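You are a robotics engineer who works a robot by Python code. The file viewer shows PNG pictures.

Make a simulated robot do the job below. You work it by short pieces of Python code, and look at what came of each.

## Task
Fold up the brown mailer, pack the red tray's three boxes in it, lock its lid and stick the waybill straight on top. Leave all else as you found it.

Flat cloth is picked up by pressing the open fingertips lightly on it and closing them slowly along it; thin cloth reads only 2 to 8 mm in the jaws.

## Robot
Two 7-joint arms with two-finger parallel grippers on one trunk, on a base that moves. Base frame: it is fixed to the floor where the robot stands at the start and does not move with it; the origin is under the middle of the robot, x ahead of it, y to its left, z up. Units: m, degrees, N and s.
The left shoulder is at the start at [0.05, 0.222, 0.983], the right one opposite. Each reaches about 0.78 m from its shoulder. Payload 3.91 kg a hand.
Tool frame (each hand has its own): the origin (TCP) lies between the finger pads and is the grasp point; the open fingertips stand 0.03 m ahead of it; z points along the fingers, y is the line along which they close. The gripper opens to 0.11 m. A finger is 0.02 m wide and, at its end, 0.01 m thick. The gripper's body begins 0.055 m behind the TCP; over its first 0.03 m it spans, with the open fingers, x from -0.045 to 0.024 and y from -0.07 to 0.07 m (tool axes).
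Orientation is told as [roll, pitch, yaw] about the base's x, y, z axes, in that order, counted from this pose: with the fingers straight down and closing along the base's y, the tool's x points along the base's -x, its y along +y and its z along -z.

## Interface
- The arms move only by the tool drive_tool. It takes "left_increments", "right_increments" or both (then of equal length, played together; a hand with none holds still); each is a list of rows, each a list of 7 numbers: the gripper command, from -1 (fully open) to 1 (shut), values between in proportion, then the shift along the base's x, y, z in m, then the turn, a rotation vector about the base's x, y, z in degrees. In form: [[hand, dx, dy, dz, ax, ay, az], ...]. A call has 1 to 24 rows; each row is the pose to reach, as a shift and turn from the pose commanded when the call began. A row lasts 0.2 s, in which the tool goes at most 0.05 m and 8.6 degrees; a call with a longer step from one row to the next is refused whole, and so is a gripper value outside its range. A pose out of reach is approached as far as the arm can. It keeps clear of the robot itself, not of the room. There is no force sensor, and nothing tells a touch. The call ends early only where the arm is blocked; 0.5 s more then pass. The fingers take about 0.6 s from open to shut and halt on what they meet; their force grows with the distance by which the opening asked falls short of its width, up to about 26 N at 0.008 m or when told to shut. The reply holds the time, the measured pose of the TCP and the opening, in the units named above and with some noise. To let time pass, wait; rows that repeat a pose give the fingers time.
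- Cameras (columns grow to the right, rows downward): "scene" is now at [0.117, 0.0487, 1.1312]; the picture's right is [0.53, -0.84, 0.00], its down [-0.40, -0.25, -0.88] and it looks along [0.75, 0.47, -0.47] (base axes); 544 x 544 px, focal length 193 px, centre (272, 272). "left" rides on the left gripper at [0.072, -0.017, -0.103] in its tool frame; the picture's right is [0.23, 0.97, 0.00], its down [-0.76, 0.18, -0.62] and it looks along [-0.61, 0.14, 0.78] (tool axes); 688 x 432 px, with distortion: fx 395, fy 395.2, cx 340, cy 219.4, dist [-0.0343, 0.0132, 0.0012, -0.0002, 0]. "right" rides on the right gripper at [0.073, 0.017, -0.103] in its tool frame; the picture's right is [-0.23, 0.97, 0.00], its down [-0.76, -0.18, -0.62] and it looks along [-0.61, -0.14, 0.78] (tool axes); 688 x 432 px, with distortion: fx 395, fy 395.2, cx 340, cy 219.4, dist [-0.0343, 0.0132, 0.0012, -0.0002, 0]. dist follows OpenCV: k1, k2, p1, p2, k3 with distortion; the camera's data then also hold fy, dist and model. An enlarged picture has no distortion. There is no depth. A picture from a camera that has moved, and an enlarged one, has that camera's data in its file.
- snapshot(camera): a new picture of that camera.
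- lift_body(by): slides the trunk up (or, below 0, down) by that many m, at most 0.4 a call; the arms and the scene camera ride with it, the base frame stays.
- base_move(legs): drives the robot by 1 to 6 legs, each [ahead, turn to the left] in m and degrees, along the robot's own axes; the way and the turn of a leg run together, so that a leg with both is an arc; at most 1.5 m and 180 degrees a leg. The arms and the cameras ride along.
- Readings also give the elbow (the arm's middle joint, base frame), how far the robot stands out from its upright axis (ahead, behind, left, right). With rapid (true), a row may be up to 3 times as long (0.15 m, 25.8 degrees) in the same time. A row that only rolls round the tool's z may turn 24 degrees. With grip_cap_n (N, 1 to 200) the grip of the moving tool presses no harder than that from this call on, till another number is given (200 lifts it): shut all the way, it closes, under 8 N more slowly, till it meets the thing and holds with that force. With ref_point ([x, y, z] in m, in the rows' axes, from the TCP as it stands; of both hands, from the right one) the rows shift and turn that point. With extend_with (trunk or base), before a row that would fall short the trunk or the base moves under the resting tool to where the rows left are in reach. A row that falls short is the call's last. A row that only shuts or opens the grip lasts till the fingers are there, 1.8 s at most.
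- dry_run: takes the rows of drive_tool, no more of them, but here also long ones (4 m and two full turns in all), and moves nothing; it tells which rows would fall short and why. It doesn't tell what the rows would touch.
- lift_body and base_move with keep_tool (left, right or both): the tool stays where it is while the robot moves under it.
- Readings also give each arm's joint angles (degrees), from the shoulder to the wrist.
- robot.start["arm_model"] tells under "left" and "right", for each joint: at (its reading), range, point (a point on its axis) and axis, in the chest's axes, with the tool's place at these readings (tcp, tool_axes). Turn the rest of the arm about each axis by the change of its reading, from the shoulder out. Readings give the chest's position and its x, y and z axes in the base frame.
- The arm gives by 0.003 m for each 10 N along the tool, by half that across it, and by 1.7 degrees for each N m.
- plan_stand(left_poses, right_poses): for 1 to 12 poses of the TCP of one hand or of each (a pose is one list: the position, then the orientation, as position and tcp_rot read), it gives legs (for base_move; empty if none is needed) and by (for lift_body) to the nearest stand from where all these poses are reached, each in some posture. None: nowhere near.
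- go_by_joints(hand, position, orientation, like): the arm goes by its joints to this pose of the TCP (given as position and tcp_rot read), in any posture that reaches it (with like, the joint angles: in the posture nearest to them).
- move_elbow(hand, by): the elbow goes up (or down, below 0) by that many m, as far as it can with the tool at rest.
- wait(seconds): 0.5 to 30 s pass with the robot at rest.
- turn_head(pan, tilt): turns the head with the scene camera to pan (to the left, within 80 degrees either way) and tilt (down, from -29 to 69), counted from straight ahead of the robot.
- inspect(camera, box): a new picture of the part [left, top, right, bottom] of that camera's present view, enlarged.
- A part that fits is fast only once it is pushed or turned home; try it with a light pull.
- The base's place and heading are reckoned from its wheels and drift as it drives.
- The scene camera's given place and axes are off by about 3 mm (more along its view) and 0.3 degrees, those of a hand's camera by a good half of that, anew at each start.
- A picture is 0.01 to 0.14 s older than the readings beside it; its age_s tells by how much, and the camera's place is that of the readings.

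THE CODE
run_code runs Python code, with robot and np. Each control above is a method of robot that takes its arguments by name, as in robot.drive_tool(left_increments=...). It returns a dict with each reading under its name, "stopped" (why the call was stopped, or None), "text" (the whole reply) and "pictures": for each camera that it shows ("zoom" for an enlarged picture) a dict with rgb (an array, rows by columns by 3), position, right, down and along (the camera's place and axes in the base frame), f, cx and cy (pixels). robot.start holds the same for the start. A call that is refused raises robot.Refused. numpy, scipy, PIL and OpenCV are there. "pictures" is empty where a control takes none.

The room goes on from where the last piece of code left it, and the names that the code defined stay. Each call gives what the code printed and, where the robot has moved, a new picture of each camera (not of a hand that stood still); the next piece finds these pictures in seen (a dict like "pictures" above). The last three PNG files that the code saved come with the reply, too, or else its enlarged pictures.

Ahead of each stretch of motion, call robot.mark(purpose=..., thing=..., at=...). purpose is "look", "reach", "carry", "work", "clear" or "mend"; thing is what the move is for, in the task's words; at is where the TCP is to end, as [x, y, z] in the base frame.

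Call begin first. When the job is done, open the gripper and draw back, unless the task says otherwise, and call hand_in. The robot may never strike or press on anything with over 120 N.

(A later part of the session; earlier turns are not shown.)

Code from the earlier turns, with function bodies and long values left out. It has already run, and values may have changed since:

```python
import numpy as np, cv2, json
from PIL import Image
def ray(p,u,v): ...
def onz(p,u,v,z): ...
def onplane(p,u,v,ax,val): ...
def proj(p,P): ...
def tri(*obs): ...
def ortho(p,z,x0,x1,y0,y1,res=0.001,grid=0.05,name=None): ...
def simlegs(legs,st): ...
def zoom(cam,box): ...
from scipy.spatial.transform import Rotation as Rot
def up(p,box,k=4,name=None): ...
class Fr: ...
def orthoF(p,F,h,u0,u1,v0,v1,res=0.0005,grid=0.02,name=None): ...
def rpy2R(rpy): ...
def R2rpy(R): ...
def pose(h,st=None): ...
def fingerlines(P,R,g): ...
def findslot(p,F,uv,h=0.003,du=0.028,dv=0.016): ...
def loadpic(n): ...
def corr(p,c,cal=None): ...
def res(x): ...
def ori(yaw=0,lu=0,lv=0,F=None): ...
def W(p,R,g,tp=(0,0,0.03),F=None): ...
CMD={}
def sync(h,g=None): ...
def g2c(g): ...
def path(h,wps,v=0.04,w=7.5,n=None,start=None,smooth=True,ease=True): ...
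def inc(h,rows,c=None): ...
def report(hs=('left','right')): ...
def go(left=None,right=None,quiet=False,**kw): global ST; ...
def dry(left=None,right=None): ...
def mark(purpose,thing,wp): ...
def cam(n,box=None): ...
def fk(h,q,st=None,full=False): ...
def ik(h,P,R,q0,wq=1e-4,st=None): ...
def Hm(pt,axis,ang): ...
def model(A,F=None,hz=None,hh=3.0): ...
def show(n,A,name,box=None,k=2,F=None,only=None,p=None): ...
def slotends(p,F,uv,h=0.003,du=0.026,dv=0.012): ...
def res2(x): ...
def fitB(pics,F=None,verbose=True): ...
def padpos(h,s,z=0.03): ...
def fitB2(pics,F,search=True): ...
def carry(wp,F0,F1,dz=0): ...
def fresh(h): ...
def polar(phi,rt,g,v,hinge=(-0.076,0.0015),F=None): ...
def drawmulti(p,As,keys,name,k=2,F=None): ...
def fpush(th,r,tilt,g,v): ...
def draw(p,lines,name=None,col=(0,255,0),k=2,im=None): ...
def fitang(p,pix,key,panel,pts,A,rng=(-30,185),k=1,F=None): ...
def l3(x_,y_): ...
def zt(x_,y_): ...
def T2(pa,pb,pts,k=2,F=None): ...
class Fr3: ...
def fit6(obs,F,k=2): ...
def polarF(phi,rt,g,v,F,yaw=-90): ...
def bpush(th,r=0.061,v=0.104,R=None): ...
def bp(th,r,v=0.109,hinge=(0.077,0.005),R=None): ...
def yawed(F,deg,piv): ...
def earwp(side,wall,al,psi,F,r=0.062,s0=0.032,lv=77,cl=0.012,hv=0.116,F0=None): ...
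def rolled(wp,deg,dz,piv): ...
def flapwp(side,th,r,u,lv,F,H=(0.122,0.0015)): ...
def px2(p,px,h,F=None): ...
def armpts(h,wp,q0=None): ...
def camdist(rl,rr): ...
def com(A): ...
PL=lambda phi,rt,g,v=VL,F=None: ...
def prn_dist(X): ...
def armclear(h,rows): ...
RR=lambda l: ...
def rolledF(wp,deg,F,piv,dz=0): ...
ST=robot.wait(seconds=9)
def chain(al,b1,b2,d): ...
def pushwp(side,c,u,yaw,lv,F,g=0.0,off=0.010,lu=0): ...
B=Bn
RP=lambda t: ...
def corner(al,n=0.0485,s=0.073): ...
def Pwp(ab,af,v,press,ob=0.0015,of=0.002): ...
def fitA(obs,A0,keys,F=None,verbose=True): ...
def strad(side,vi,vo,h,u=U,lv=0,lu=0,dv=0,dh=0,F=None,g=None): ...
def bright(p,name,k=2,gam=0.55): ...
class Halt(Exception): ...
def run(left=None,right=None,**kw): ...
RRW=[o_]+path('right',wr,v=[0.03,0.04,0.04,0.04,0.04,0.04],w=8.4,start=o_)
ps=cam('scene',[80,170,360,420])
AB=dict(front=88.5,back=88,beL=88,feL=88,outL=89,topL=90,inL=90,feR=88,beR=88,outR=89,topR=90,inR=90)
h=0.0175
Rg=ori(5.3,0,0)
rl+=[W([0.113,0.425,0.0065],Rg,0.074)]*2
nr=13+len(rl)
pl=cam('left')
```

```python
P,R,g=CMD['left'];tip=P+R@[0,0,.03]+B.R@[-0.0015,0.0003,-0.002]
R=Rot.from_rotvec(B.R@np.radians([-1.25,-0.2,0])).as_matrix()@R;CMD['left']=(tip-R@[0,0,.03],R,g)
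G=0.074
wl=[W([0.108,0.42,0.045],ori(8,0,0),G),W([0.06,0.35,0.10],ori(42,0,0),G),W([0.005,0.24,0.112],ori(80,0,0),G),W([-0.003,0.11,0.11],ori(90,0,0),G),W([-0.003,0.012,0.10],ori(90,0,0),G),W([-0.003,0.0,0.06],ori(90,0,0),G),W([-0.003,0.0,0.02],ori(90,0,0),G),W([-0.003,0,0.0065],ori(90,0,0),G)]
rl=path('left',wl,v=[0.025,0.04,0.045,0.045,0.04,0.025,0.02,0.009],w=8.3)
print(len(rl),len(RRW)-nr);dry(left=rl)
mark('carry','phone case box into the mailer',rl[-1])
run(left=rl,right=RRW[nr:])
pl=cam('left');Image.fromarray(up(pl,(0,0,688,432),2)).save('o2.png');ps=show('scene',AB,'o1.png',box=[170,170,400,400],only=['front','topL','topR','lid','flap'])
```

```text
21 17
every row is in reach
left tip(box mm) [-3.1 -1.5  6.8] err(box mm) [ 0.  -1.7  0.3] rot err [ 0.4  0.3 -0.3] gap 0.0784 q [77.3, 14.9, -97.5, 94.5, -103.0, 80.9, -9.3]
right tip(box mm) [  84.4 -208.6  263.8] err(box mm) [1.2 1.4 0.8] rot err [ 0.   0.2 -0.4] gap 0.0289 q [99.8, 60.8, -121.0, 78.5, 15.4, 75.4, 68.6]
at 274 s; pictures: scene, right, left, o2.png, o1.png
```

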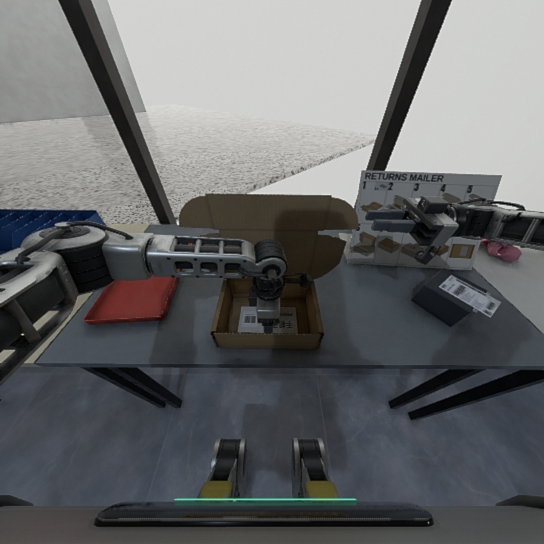

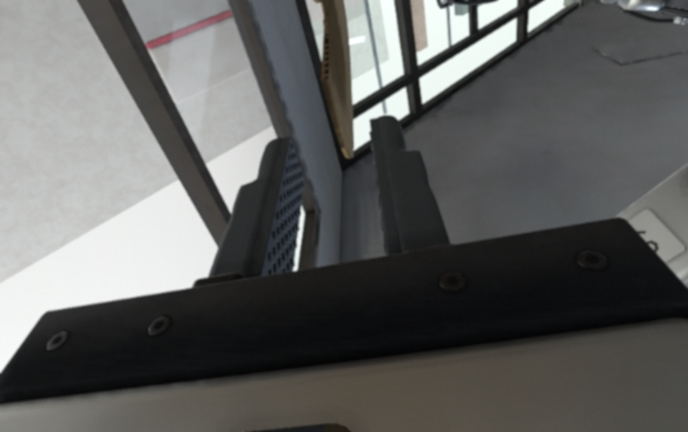

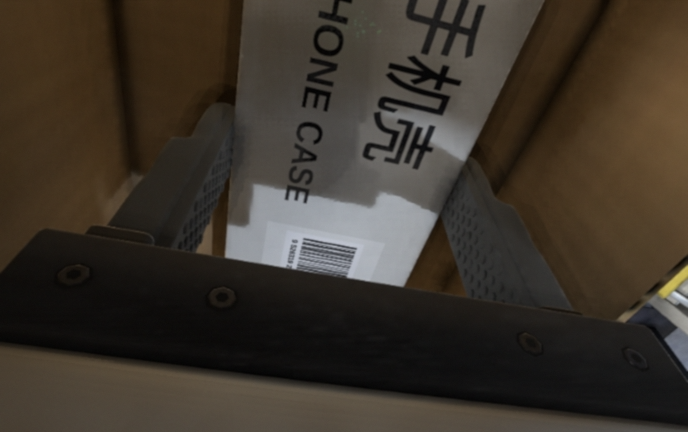

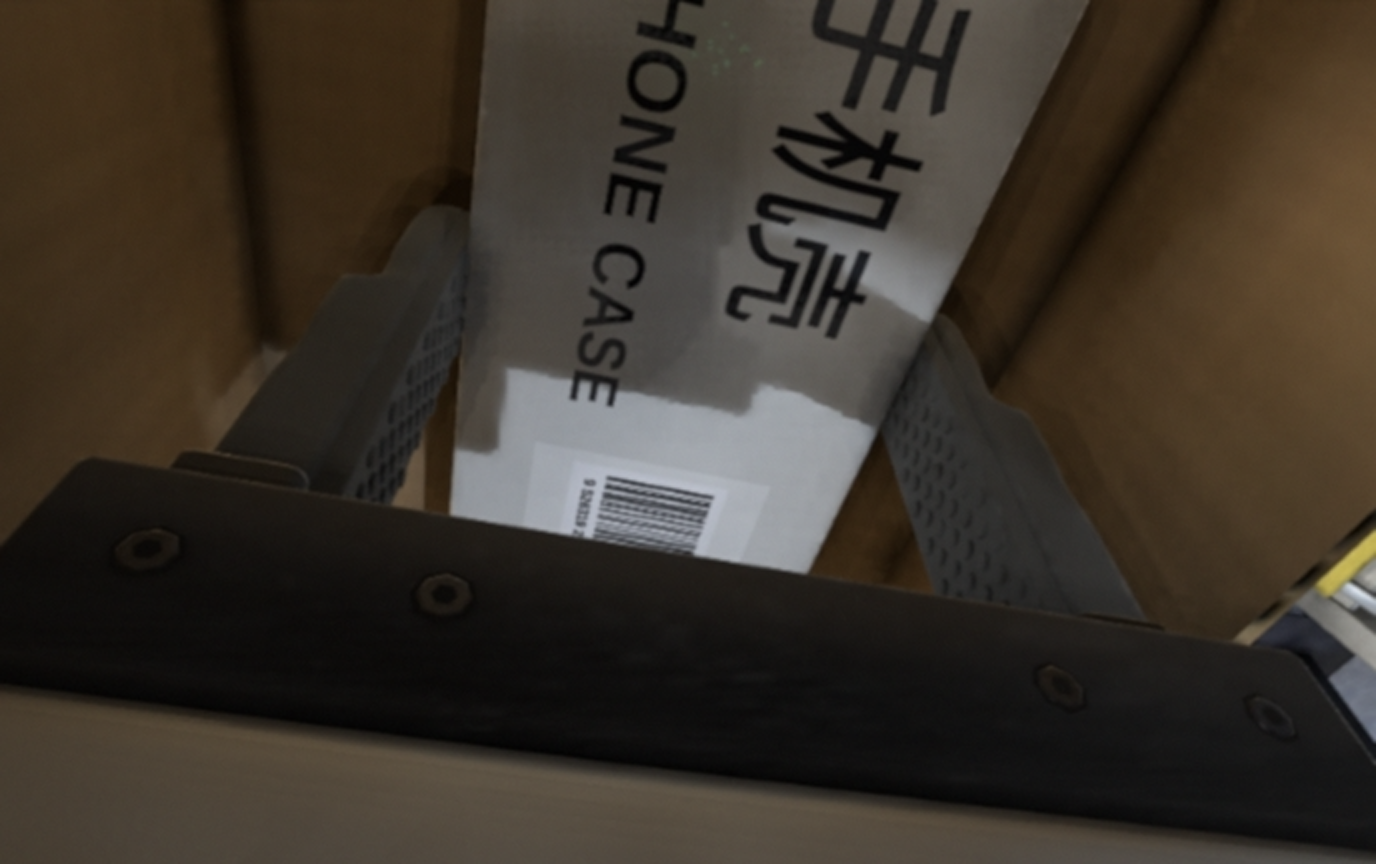

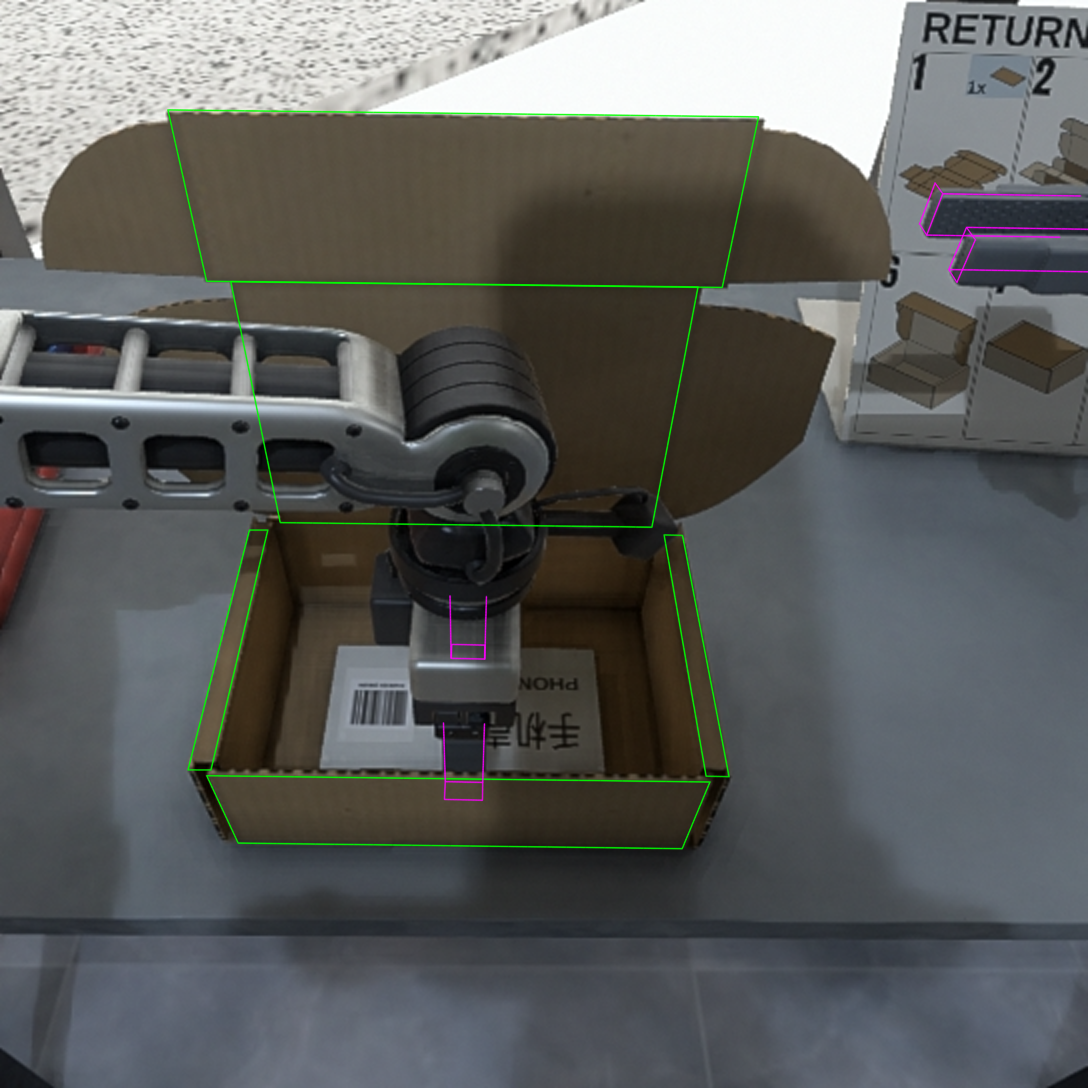

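```python
o_=W([-0.003,0,0.0075],ori(90,0,0),0.089)
RT=ori(180,-34,0)
wl=[W([-0.003,0,0.05],ori(90,0,0),0.089),W([-0.004,0.025,0.10],ori(90,0,0),0.085),W([-0.002,0.15,0.115],ori(95,-2,0),0.08),W([0.025,0.265,0.115],ori(118,-10,0),0.076),W([0.11,0.34,0.105],ori(152,-24,0),0.074),W([0.20,0.362,0.085],ori(176,-33,0),0.074),W([0.246,0.364,0.056],RT,0.074)]
rl=[o_]+path('left',wl,v=[0.03,0.04,0.048,0.048,0.048,0.045,0.03],w=8.3,start=o_)
print(len(rl),[(B.l(r_[0]+r_[1]@[0.085,-0.017,-0.105])*1000).round(0).tolist() for r_ in rl[6:16]]);dry(left=rl)
mark('reach','power bank box in the red tray',rl[-1]);run(left=rl)
pl=cam('left');Image.fromarray(up(pl,(0,0,688,432),2)).save('o2.png')
orthoF(pl,B,0.022,0.19,0.38,0.30,0.53,res=0.00025,grid=0.01,name='o1.png');
```

```text
21 [[17.0, 61.0, 251.0], [25.0, 104.0, 252.0], [36.0, 147.0, 254.0], [49.0, 184.0, 257.0], [63.0, 213.0, 259.0], [77.0, 240.0, 262.0], [92.0, 265.0, 263.0], [107.0, 288.0, 263.0], [123.0, 307.0, 263.0], [140.0, 325.0, 261.0]]
every row is in reach
left tip(box mm) [245.4 363.2  57.2] err(box mm) [-0.5 -0.6  1.3] rot err [-0.1  0.3 -0.4] gap 0.0746 q [74.2, 50.1, -84.0, 68.4, -110.1, 48.9, 23.4]
right tip(box mm) [  84.4 -208.6  263.9] err(box mm) [1.1 1.4 0.9] rot err [ 0.   0.1 -0.5] gap 0.0289 q [100.2, 60.9, -120.9, 78.6, 15.3, 75.3, 69.0]
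at 278 s; pictures: scene, left, o2.png, o1.png
```

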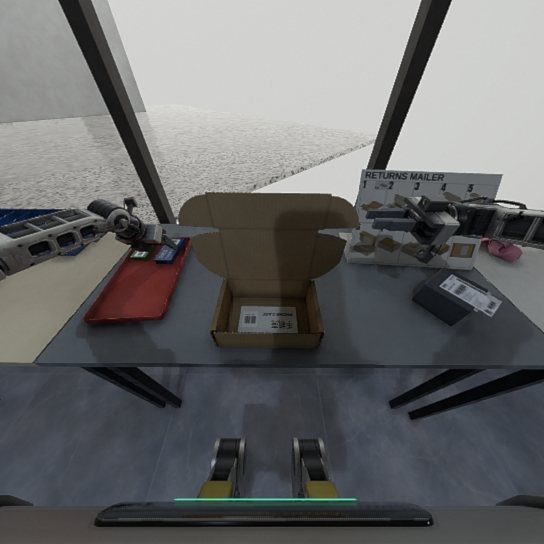

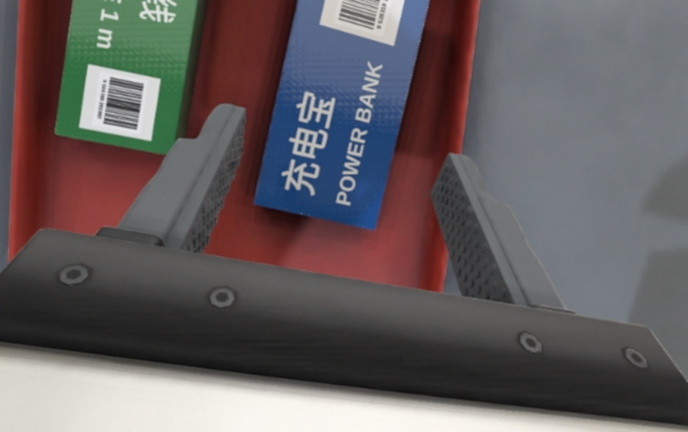

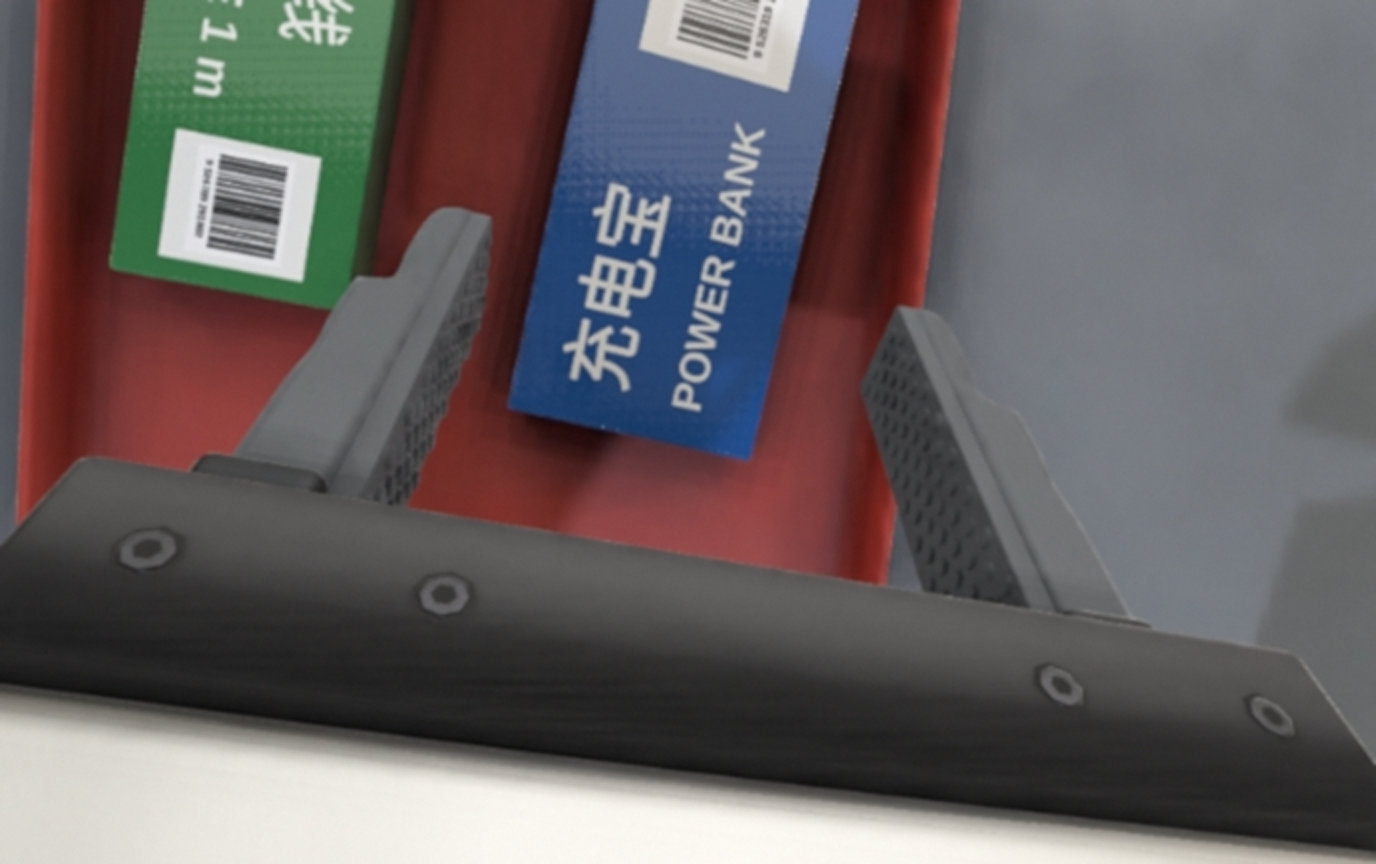

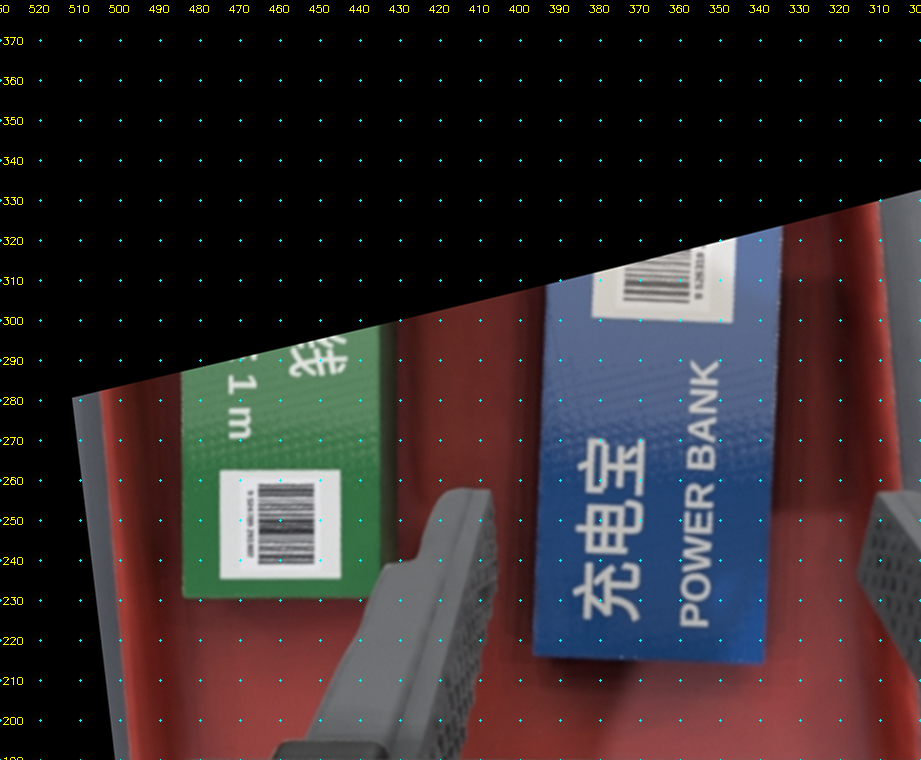

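```python
Rg=Rot.from_euler('z',-2.1,degrees=True).as_matrix()@RT
rl=path('left',[W([0.266,0.3665,0.03],Rg,0.072),W([0.282,0.366,0.0085],Rg,0.072)],v=[0.018,0.012])
rl+=[W([0.282,0.366,0.0085],Rg,0.050)]*2
dry(left=rl)
mark('reach','power bank box in the red tray',rl[-1]);run(left=rl)
pl=cam('left');Image.fromarray(up(pl,(0,0,688,432),2)).save('o2.png')
```

```text
every row is in reach
left tip(box mm) [281.  365.2   8.2] err(box mm) [-0.8 -0.9 -0.2] rot err [0.  0.4 0.1] gap 0.0573 q [70.3, 38.4, -81.9, 46.4, -102.5, 42.9, 7.6]
right tip(box mm) [  84.3 -208.8  263.8] err(box mm) [1.  1.2 0.8] rot err [ 0.   0.1 -0.4] gap 0.0289 q [100.2, 60.9, -120.9, 78.6, 15.3, 75.3, 69.0]
at 280 s; pictures: scene, right, left, o2.png
```

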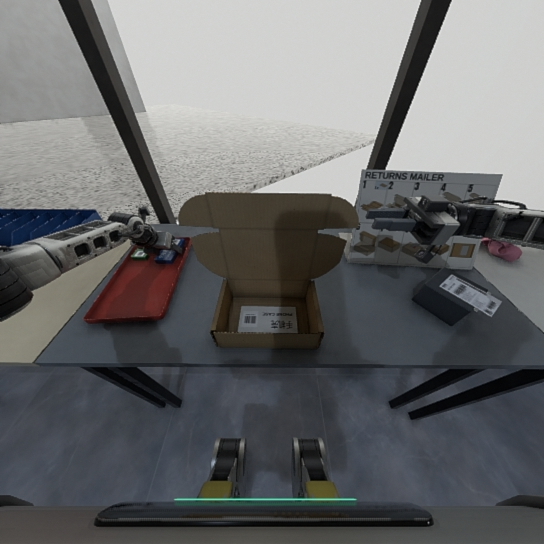

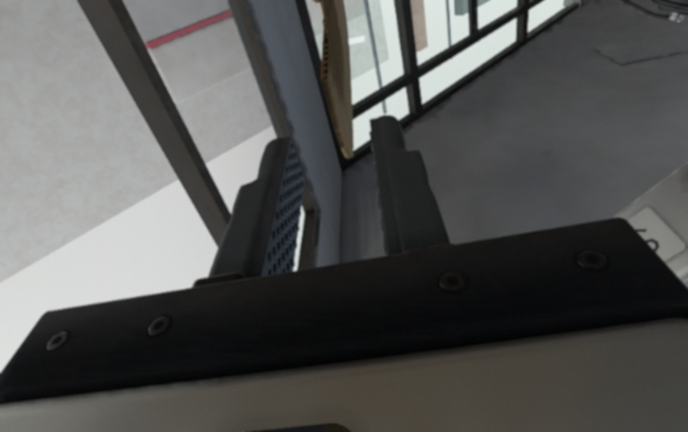

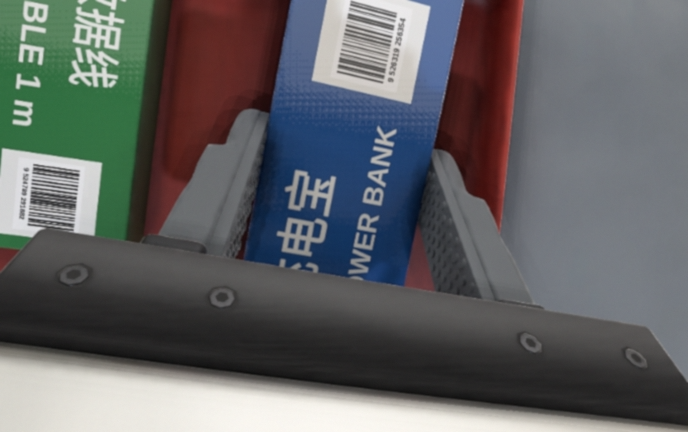

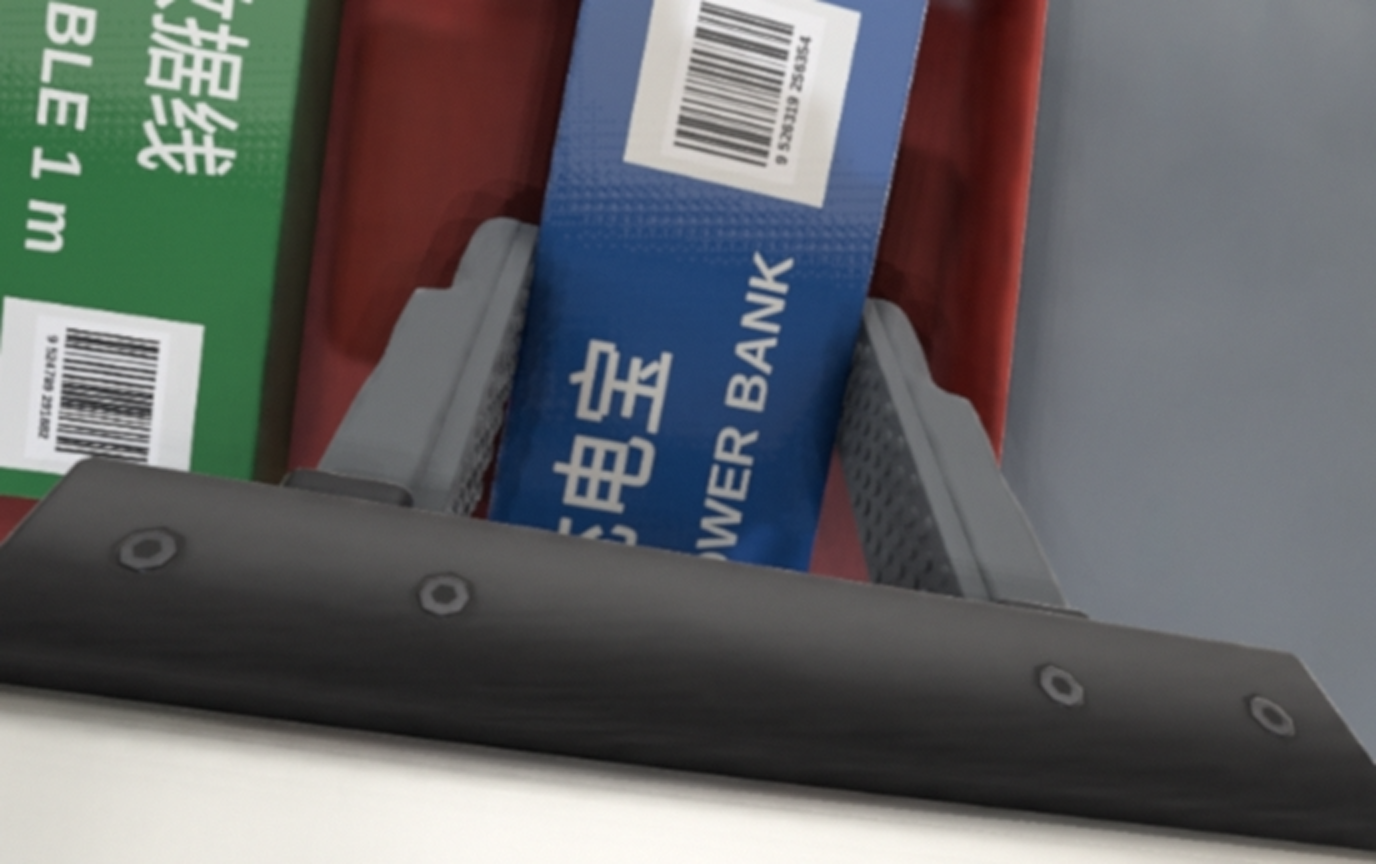

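```python
Rz=lambda a,R=None: Rot.from_euler('z',a,degrees=True).as_matrix()@(RT if R is None else R)
def carry_in(start_uv,G,hfin,vfin):
    u0,v0=start_uv
    wl=[W([u0-0.012,v0,0.045],Rz(-4),G),W([0.19,v0-0.005,0.095],Rz(-18),G),W([0.075,0.325,0.112],Rz(-48),G),W([0.008,0.235,0.116],Rz(-80),G),W([-0.003,0.11,0.114],Rz(-90),G),W([-0.003,vfin+0.012,0.102],Rz(-90),G),W([-0.003,vfin,hfin+0.025],Rz(-90),G),W([-0.003,vfin,hfin],Rz(-90),G)]
    return path('left',wl,v=[0.025,0.04,0.045,0.045,0.045,0.04,0.022,0.009],w=8.3)
rl=carry_in((0.282,0.366),0.050,0.0245,-0.009)
print(len(rl),[(B.l(r_[0]+r_[1]@[0.085,-0.017,-0.105])*1000).round(0).tolist() for r_ in rl[5:15]]);dry(left=rl)
mark('carry','power bank box into the mailer',rl[-1]);run(left=rl)
pl=cam('left');Image.fromarray(up(pl,(0,0,688,432),2)).save('o2.png');ps=show('scene',AB,'o1.png',box=[170,170,400,400],only=['front','topL','topR','lid','flap'])
```

```text
23 [[131.0, 362.0, 266.0], [103.0, 350.0, 270.0], [81.0, 338.0, 272.0], [62.0, 320.0, 273.0], [45.0, 296.0, 274.0], [32.0, 268.0, 275.0], [23.0, 238.0, 275.0], [18.0, 197.0, 275.0], [15.0, 149.0, 274.0], [14.0, 104.0, 273.0]]
every row is in reach
left tip(box mm) [-4.6 -8.8 25.6] err(box mm) [-1.5  0.1  1.2] rot err [0.3 0.2 0.1] gap 0.0573 q [68.4, 36.1, -89.5, 105.7, -96.3, 51.8, -25.1]
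right tip(box mm) [  84.5 -208.6  263.7] err(box mm) [1.3 1.5 0.7] rot err [ 0.   0.2 -0.4] gap 0.0289 q [100.2, 60.9, -120.9, 78.7, 15.3, 75.3, 69.1]
at 285 s; pictures: scene, right, left, o2.png, o1.png
```

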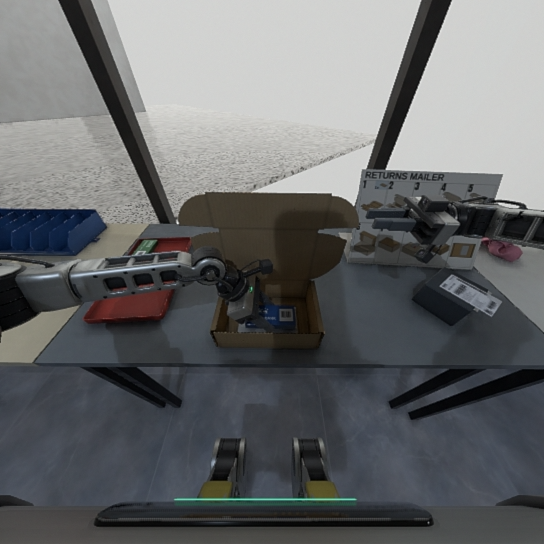

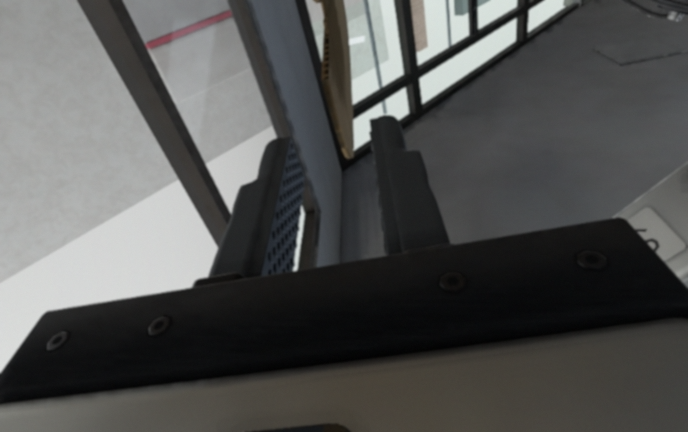

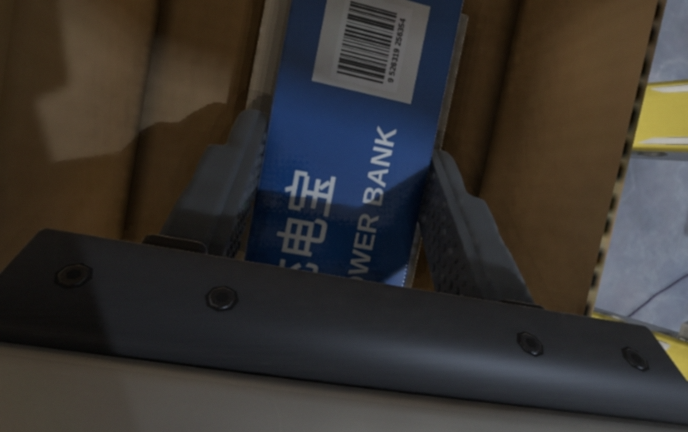

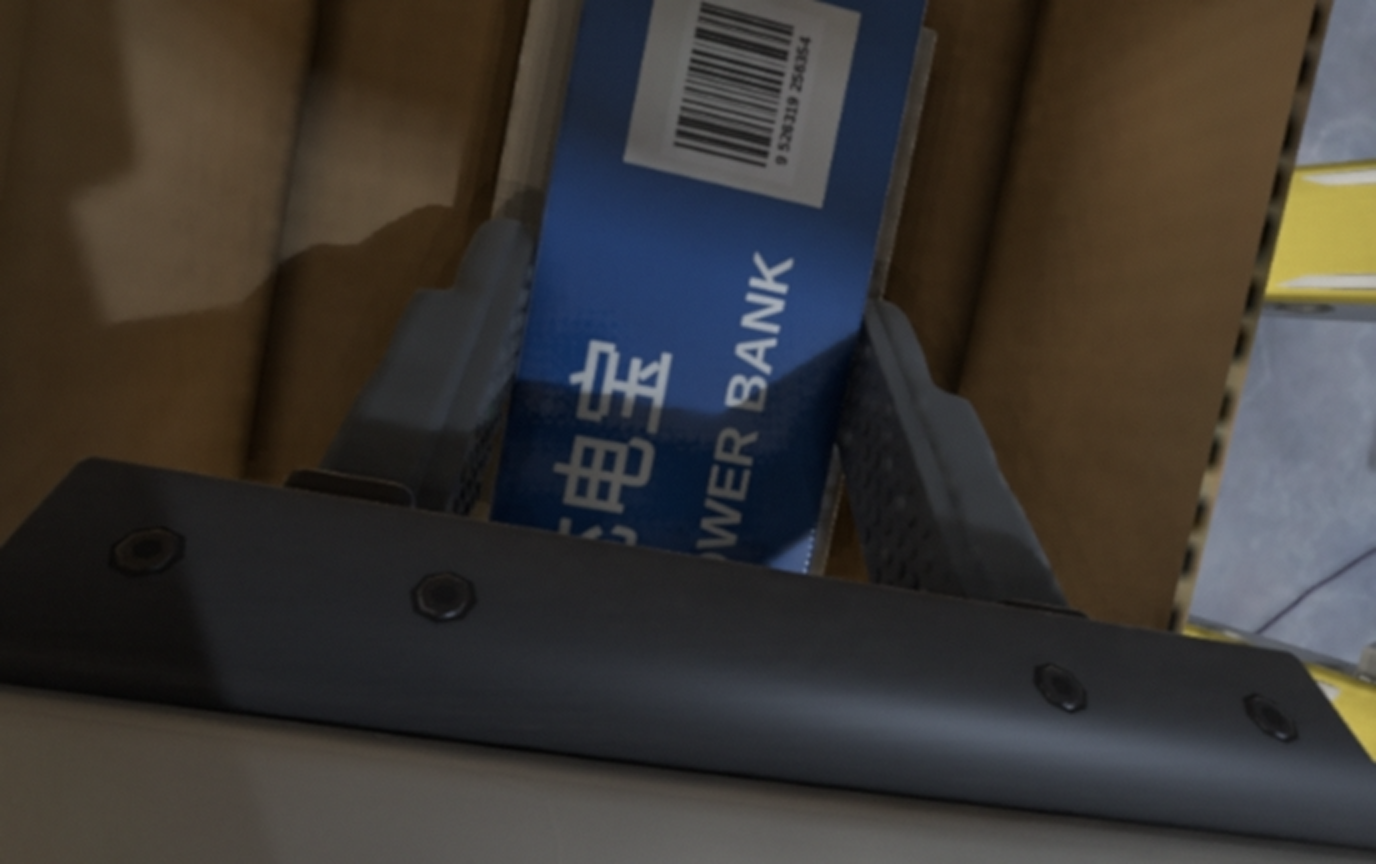

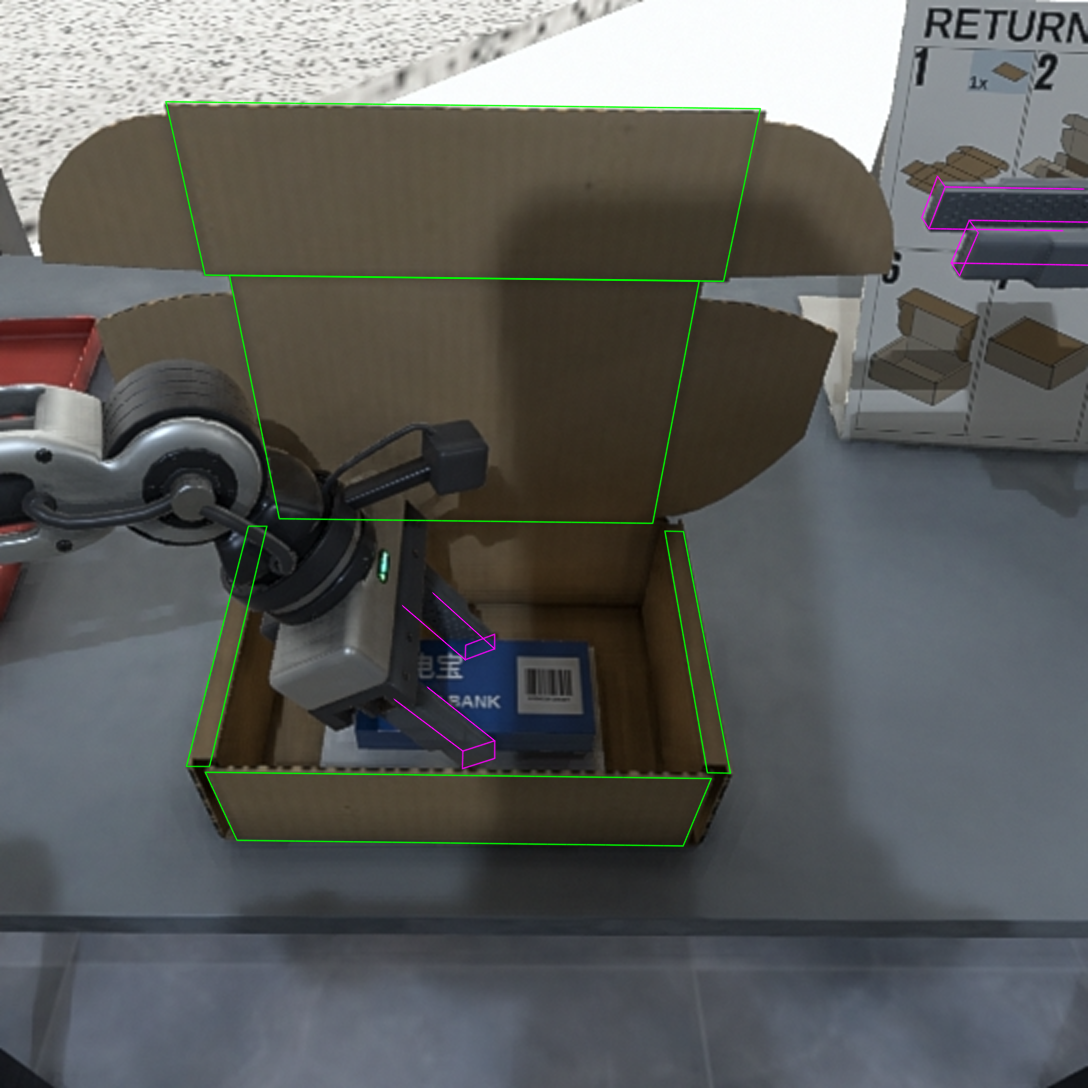

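```python
d_=W([-0.003,-0.009,0.0228],Rz(-90),0.050);o_=W([-0.003,-0.009,0.0235],Rz(-90),0.069)
wl=[W([-0.003,0.003,0.06],Rz(-90),0.069),W([-0.003,0.04,0.102],Rz(-90),0.068),W([-0.002,0.15,0.112],Rz(-88),0.066),W([0.02,0.27,0.112],Rz(-68),0.064),W([0.10,0.385,0.102],Rz(-32),0.064),W([0.195,0.445,0.082],Rz(-5),0.064),W([0.245,0.455,0.05],RT,0.064)]
rl=[d_,o_]+path('left',wl,v=[0.03,0.04,0.048,0.048,0.048,0.045,0.03],w=8.3,start=o_)
print(len(rl));dry(left=rl+[W([0.279,0.455,0.0085],RT,0.064)])
mark('reach','cable box in the red tray',rl[-1]);run(left=rl)
pl=cam('left');Image.fromarray(up(pl,(0,0,688,432),2)).save('o2.png')
orthoF(pl,B,0.022,0.20,0.34,0.40,0.53,res=0.00016,grid=0.01,name='o1.png');
```

```text
20
every row is in reach
left tip(box mm) [244.5 454.1  49.6] err(box mm) [-0.4 -0.8 -0.4] rot err [-0.1  0.2 -0.3] gap 0.0642 q [73.1, 51.6, -81.8, 52.7, -95.2, 45.8, 0.0]
right tip(box mm) [  84.4 -208.8  264.1] err(box mm) [1.1 1.2 1.1] rot err [ 0.   0.2 -0.5] gap 0.0289 q [100.3, 60.9, -120.9, 78.6, 15.3, 75.3, 69.2]
at 290 s; pictures: scene, left, o2.png, o1.png
```

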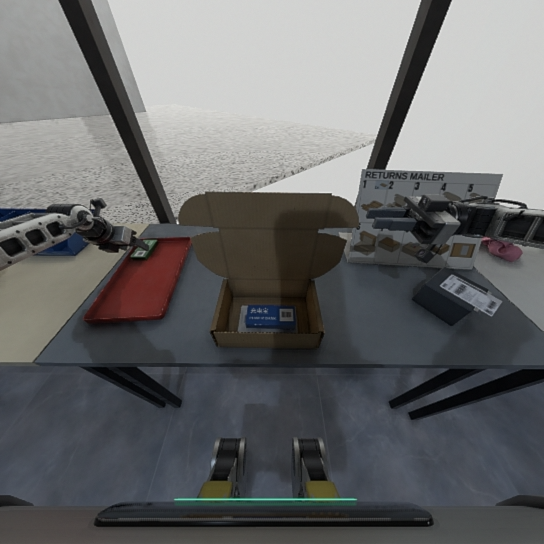

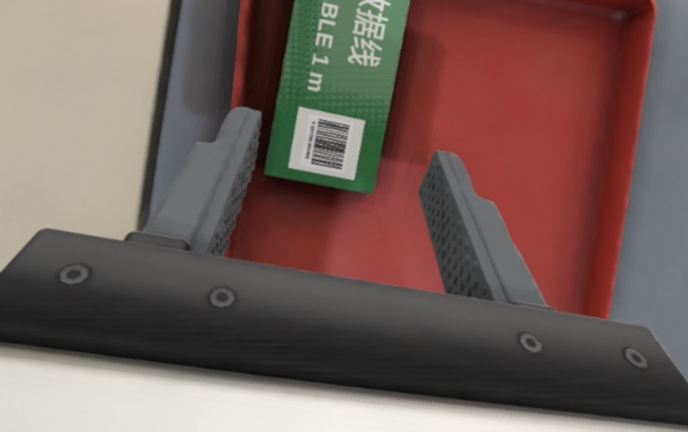

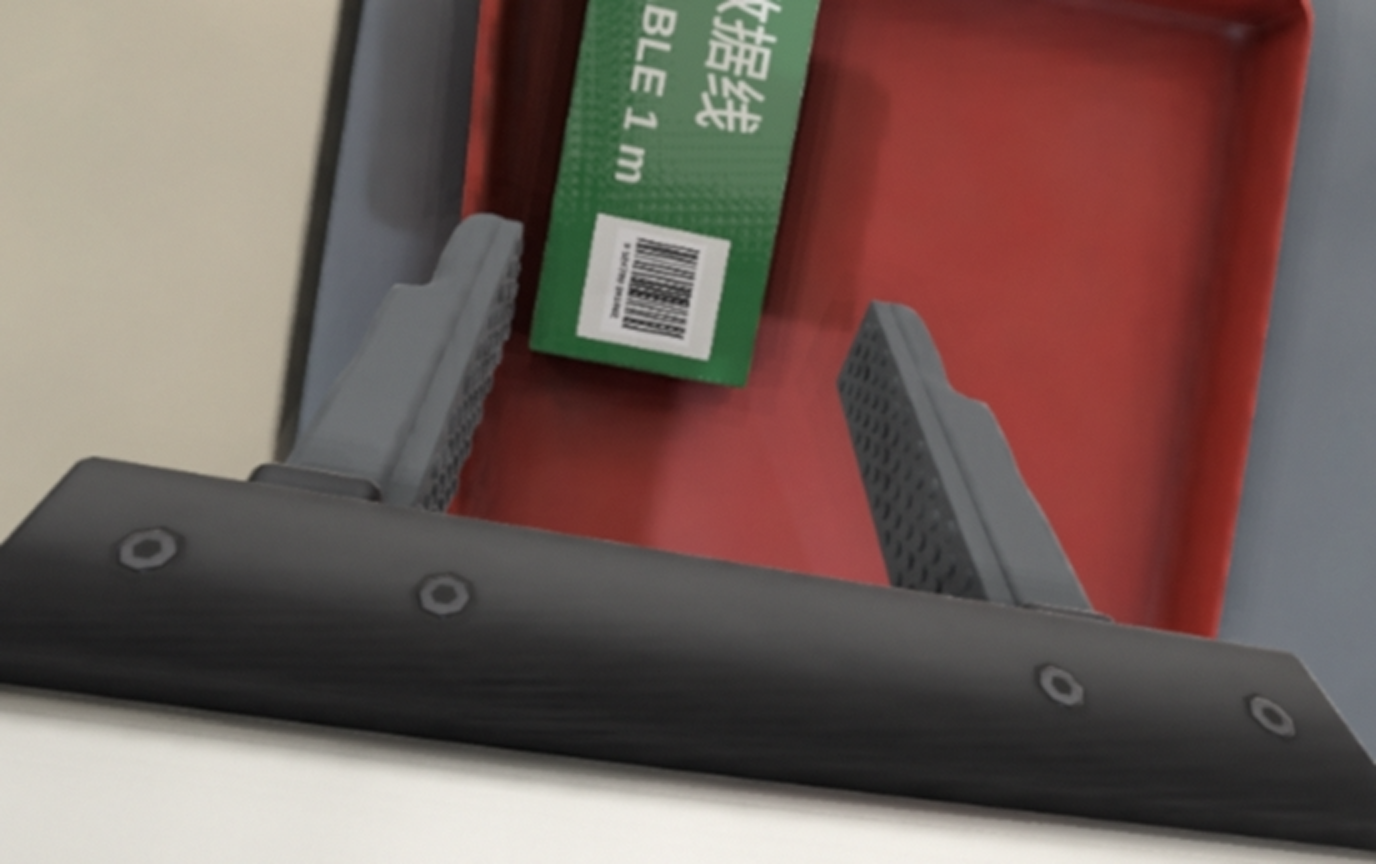

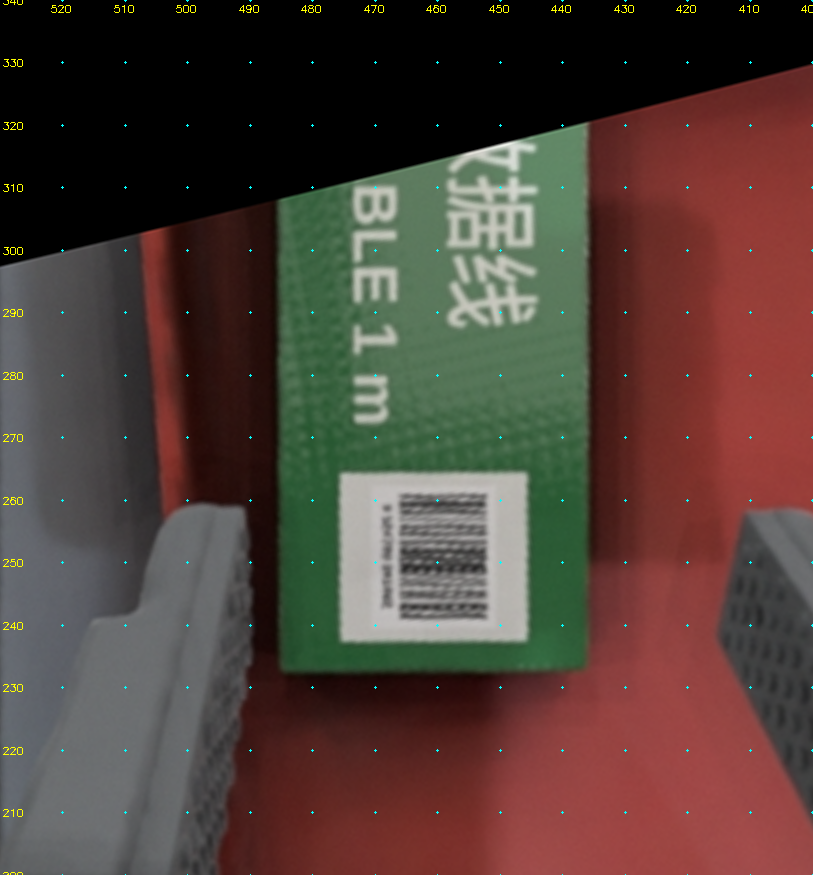

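```python
rl=path('left',[W([0.263,0.4568,0.03],RT,0.064),W([0.280,0.4568,0.0095],RT,0.064)],v=[0.016,0.011])
rl+=[W([0.280,0.459,0.0095],RT,0.055),W([0.280,0.4612,0.0095],RT,0.044),W([0.280,0.4612,0.0095],RT,0.044)]
dry(left=rl)
mark('reach','cable box in the red tray',rl[-1]);run(left=rl)
pl=cam('left');Image.fromarray(up(pl,(0,0,688,432),2)).save('o2.png')
hg=B.l(pose('left')[0]+pose('left')[1]@[0,0,.03])[2]
assert 0.046<ST['left_finger_gap']<0.052
G=0.044;hf=hg-0.002+0.0385-0.0005
wl=[W([0.268,0.458,0.045],Rz(-2),G),W([0.185,0.425,0.095],Rz(-16),G),W([0.075,0.345,0.112],Rz(-48),G),W([0.008,0.24,0.116],Rz(-80),G),W([-0.003,0.11,0.114],Rz(-90),G),W([-0.003,0.012,0.102],Rz(-90),G),W([-0.003,-0.003,hf+0.022],Rz(-90),G),W([-0.003,-0.003,hf],Rz(-90),G)]
rl=path('left',wl,v=[0.025,0.04,0.045,0.045,0.045,0.04,0.022,0.009],w=8.3)
mark('carry','cable box into the mailer',rl[-1]);run(left=rl)
ps=show('scene',AB,'o1.png',box=[170,170,400,400],only=['front','topL','topR','lid','flap'])
```

```text
every row is in reach
left tip(box mm) [280.  460.6  10.1] err(box mm) [ 0.1 -0.4  0.6] rot err [-0.3  0.2 -0.3] gap 0.0489 q [71.1, 33.3, -75.2, 18.3, -85.1, 44.7, -24.0]
right tip(box mm) [  84.6 -209.1  263.8] err(box mm) [1.3 0.9 0.8] rot err [ 0.   0.1 -0.6] gap 0.0289 q [100.3, 60.9, -120.9, 78.6, 15.3, 75.4, 69.2]
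left tip(box mm) [-2.8 -4.6 46.7] err(box mm) [ 0.2 -1.8  0.8] rot err [0.3 0.  0.1] gap 0.0488 q [69.0, 37.4, -86.8, 107.6, -95.1, 54.6, -25.0]
right tip(box mm) [  84.7 -208.6  263.9] err(box mm) [1.4 1.4 0.9] rot err [ 0.   0.2 -0.6] gap 0.0289 q [99.9, 60.8, -121.0, 78.5, 15.4, 75.4, 68.8]
at 297 s; pictures: scene, left, o2.png, o1.png
```

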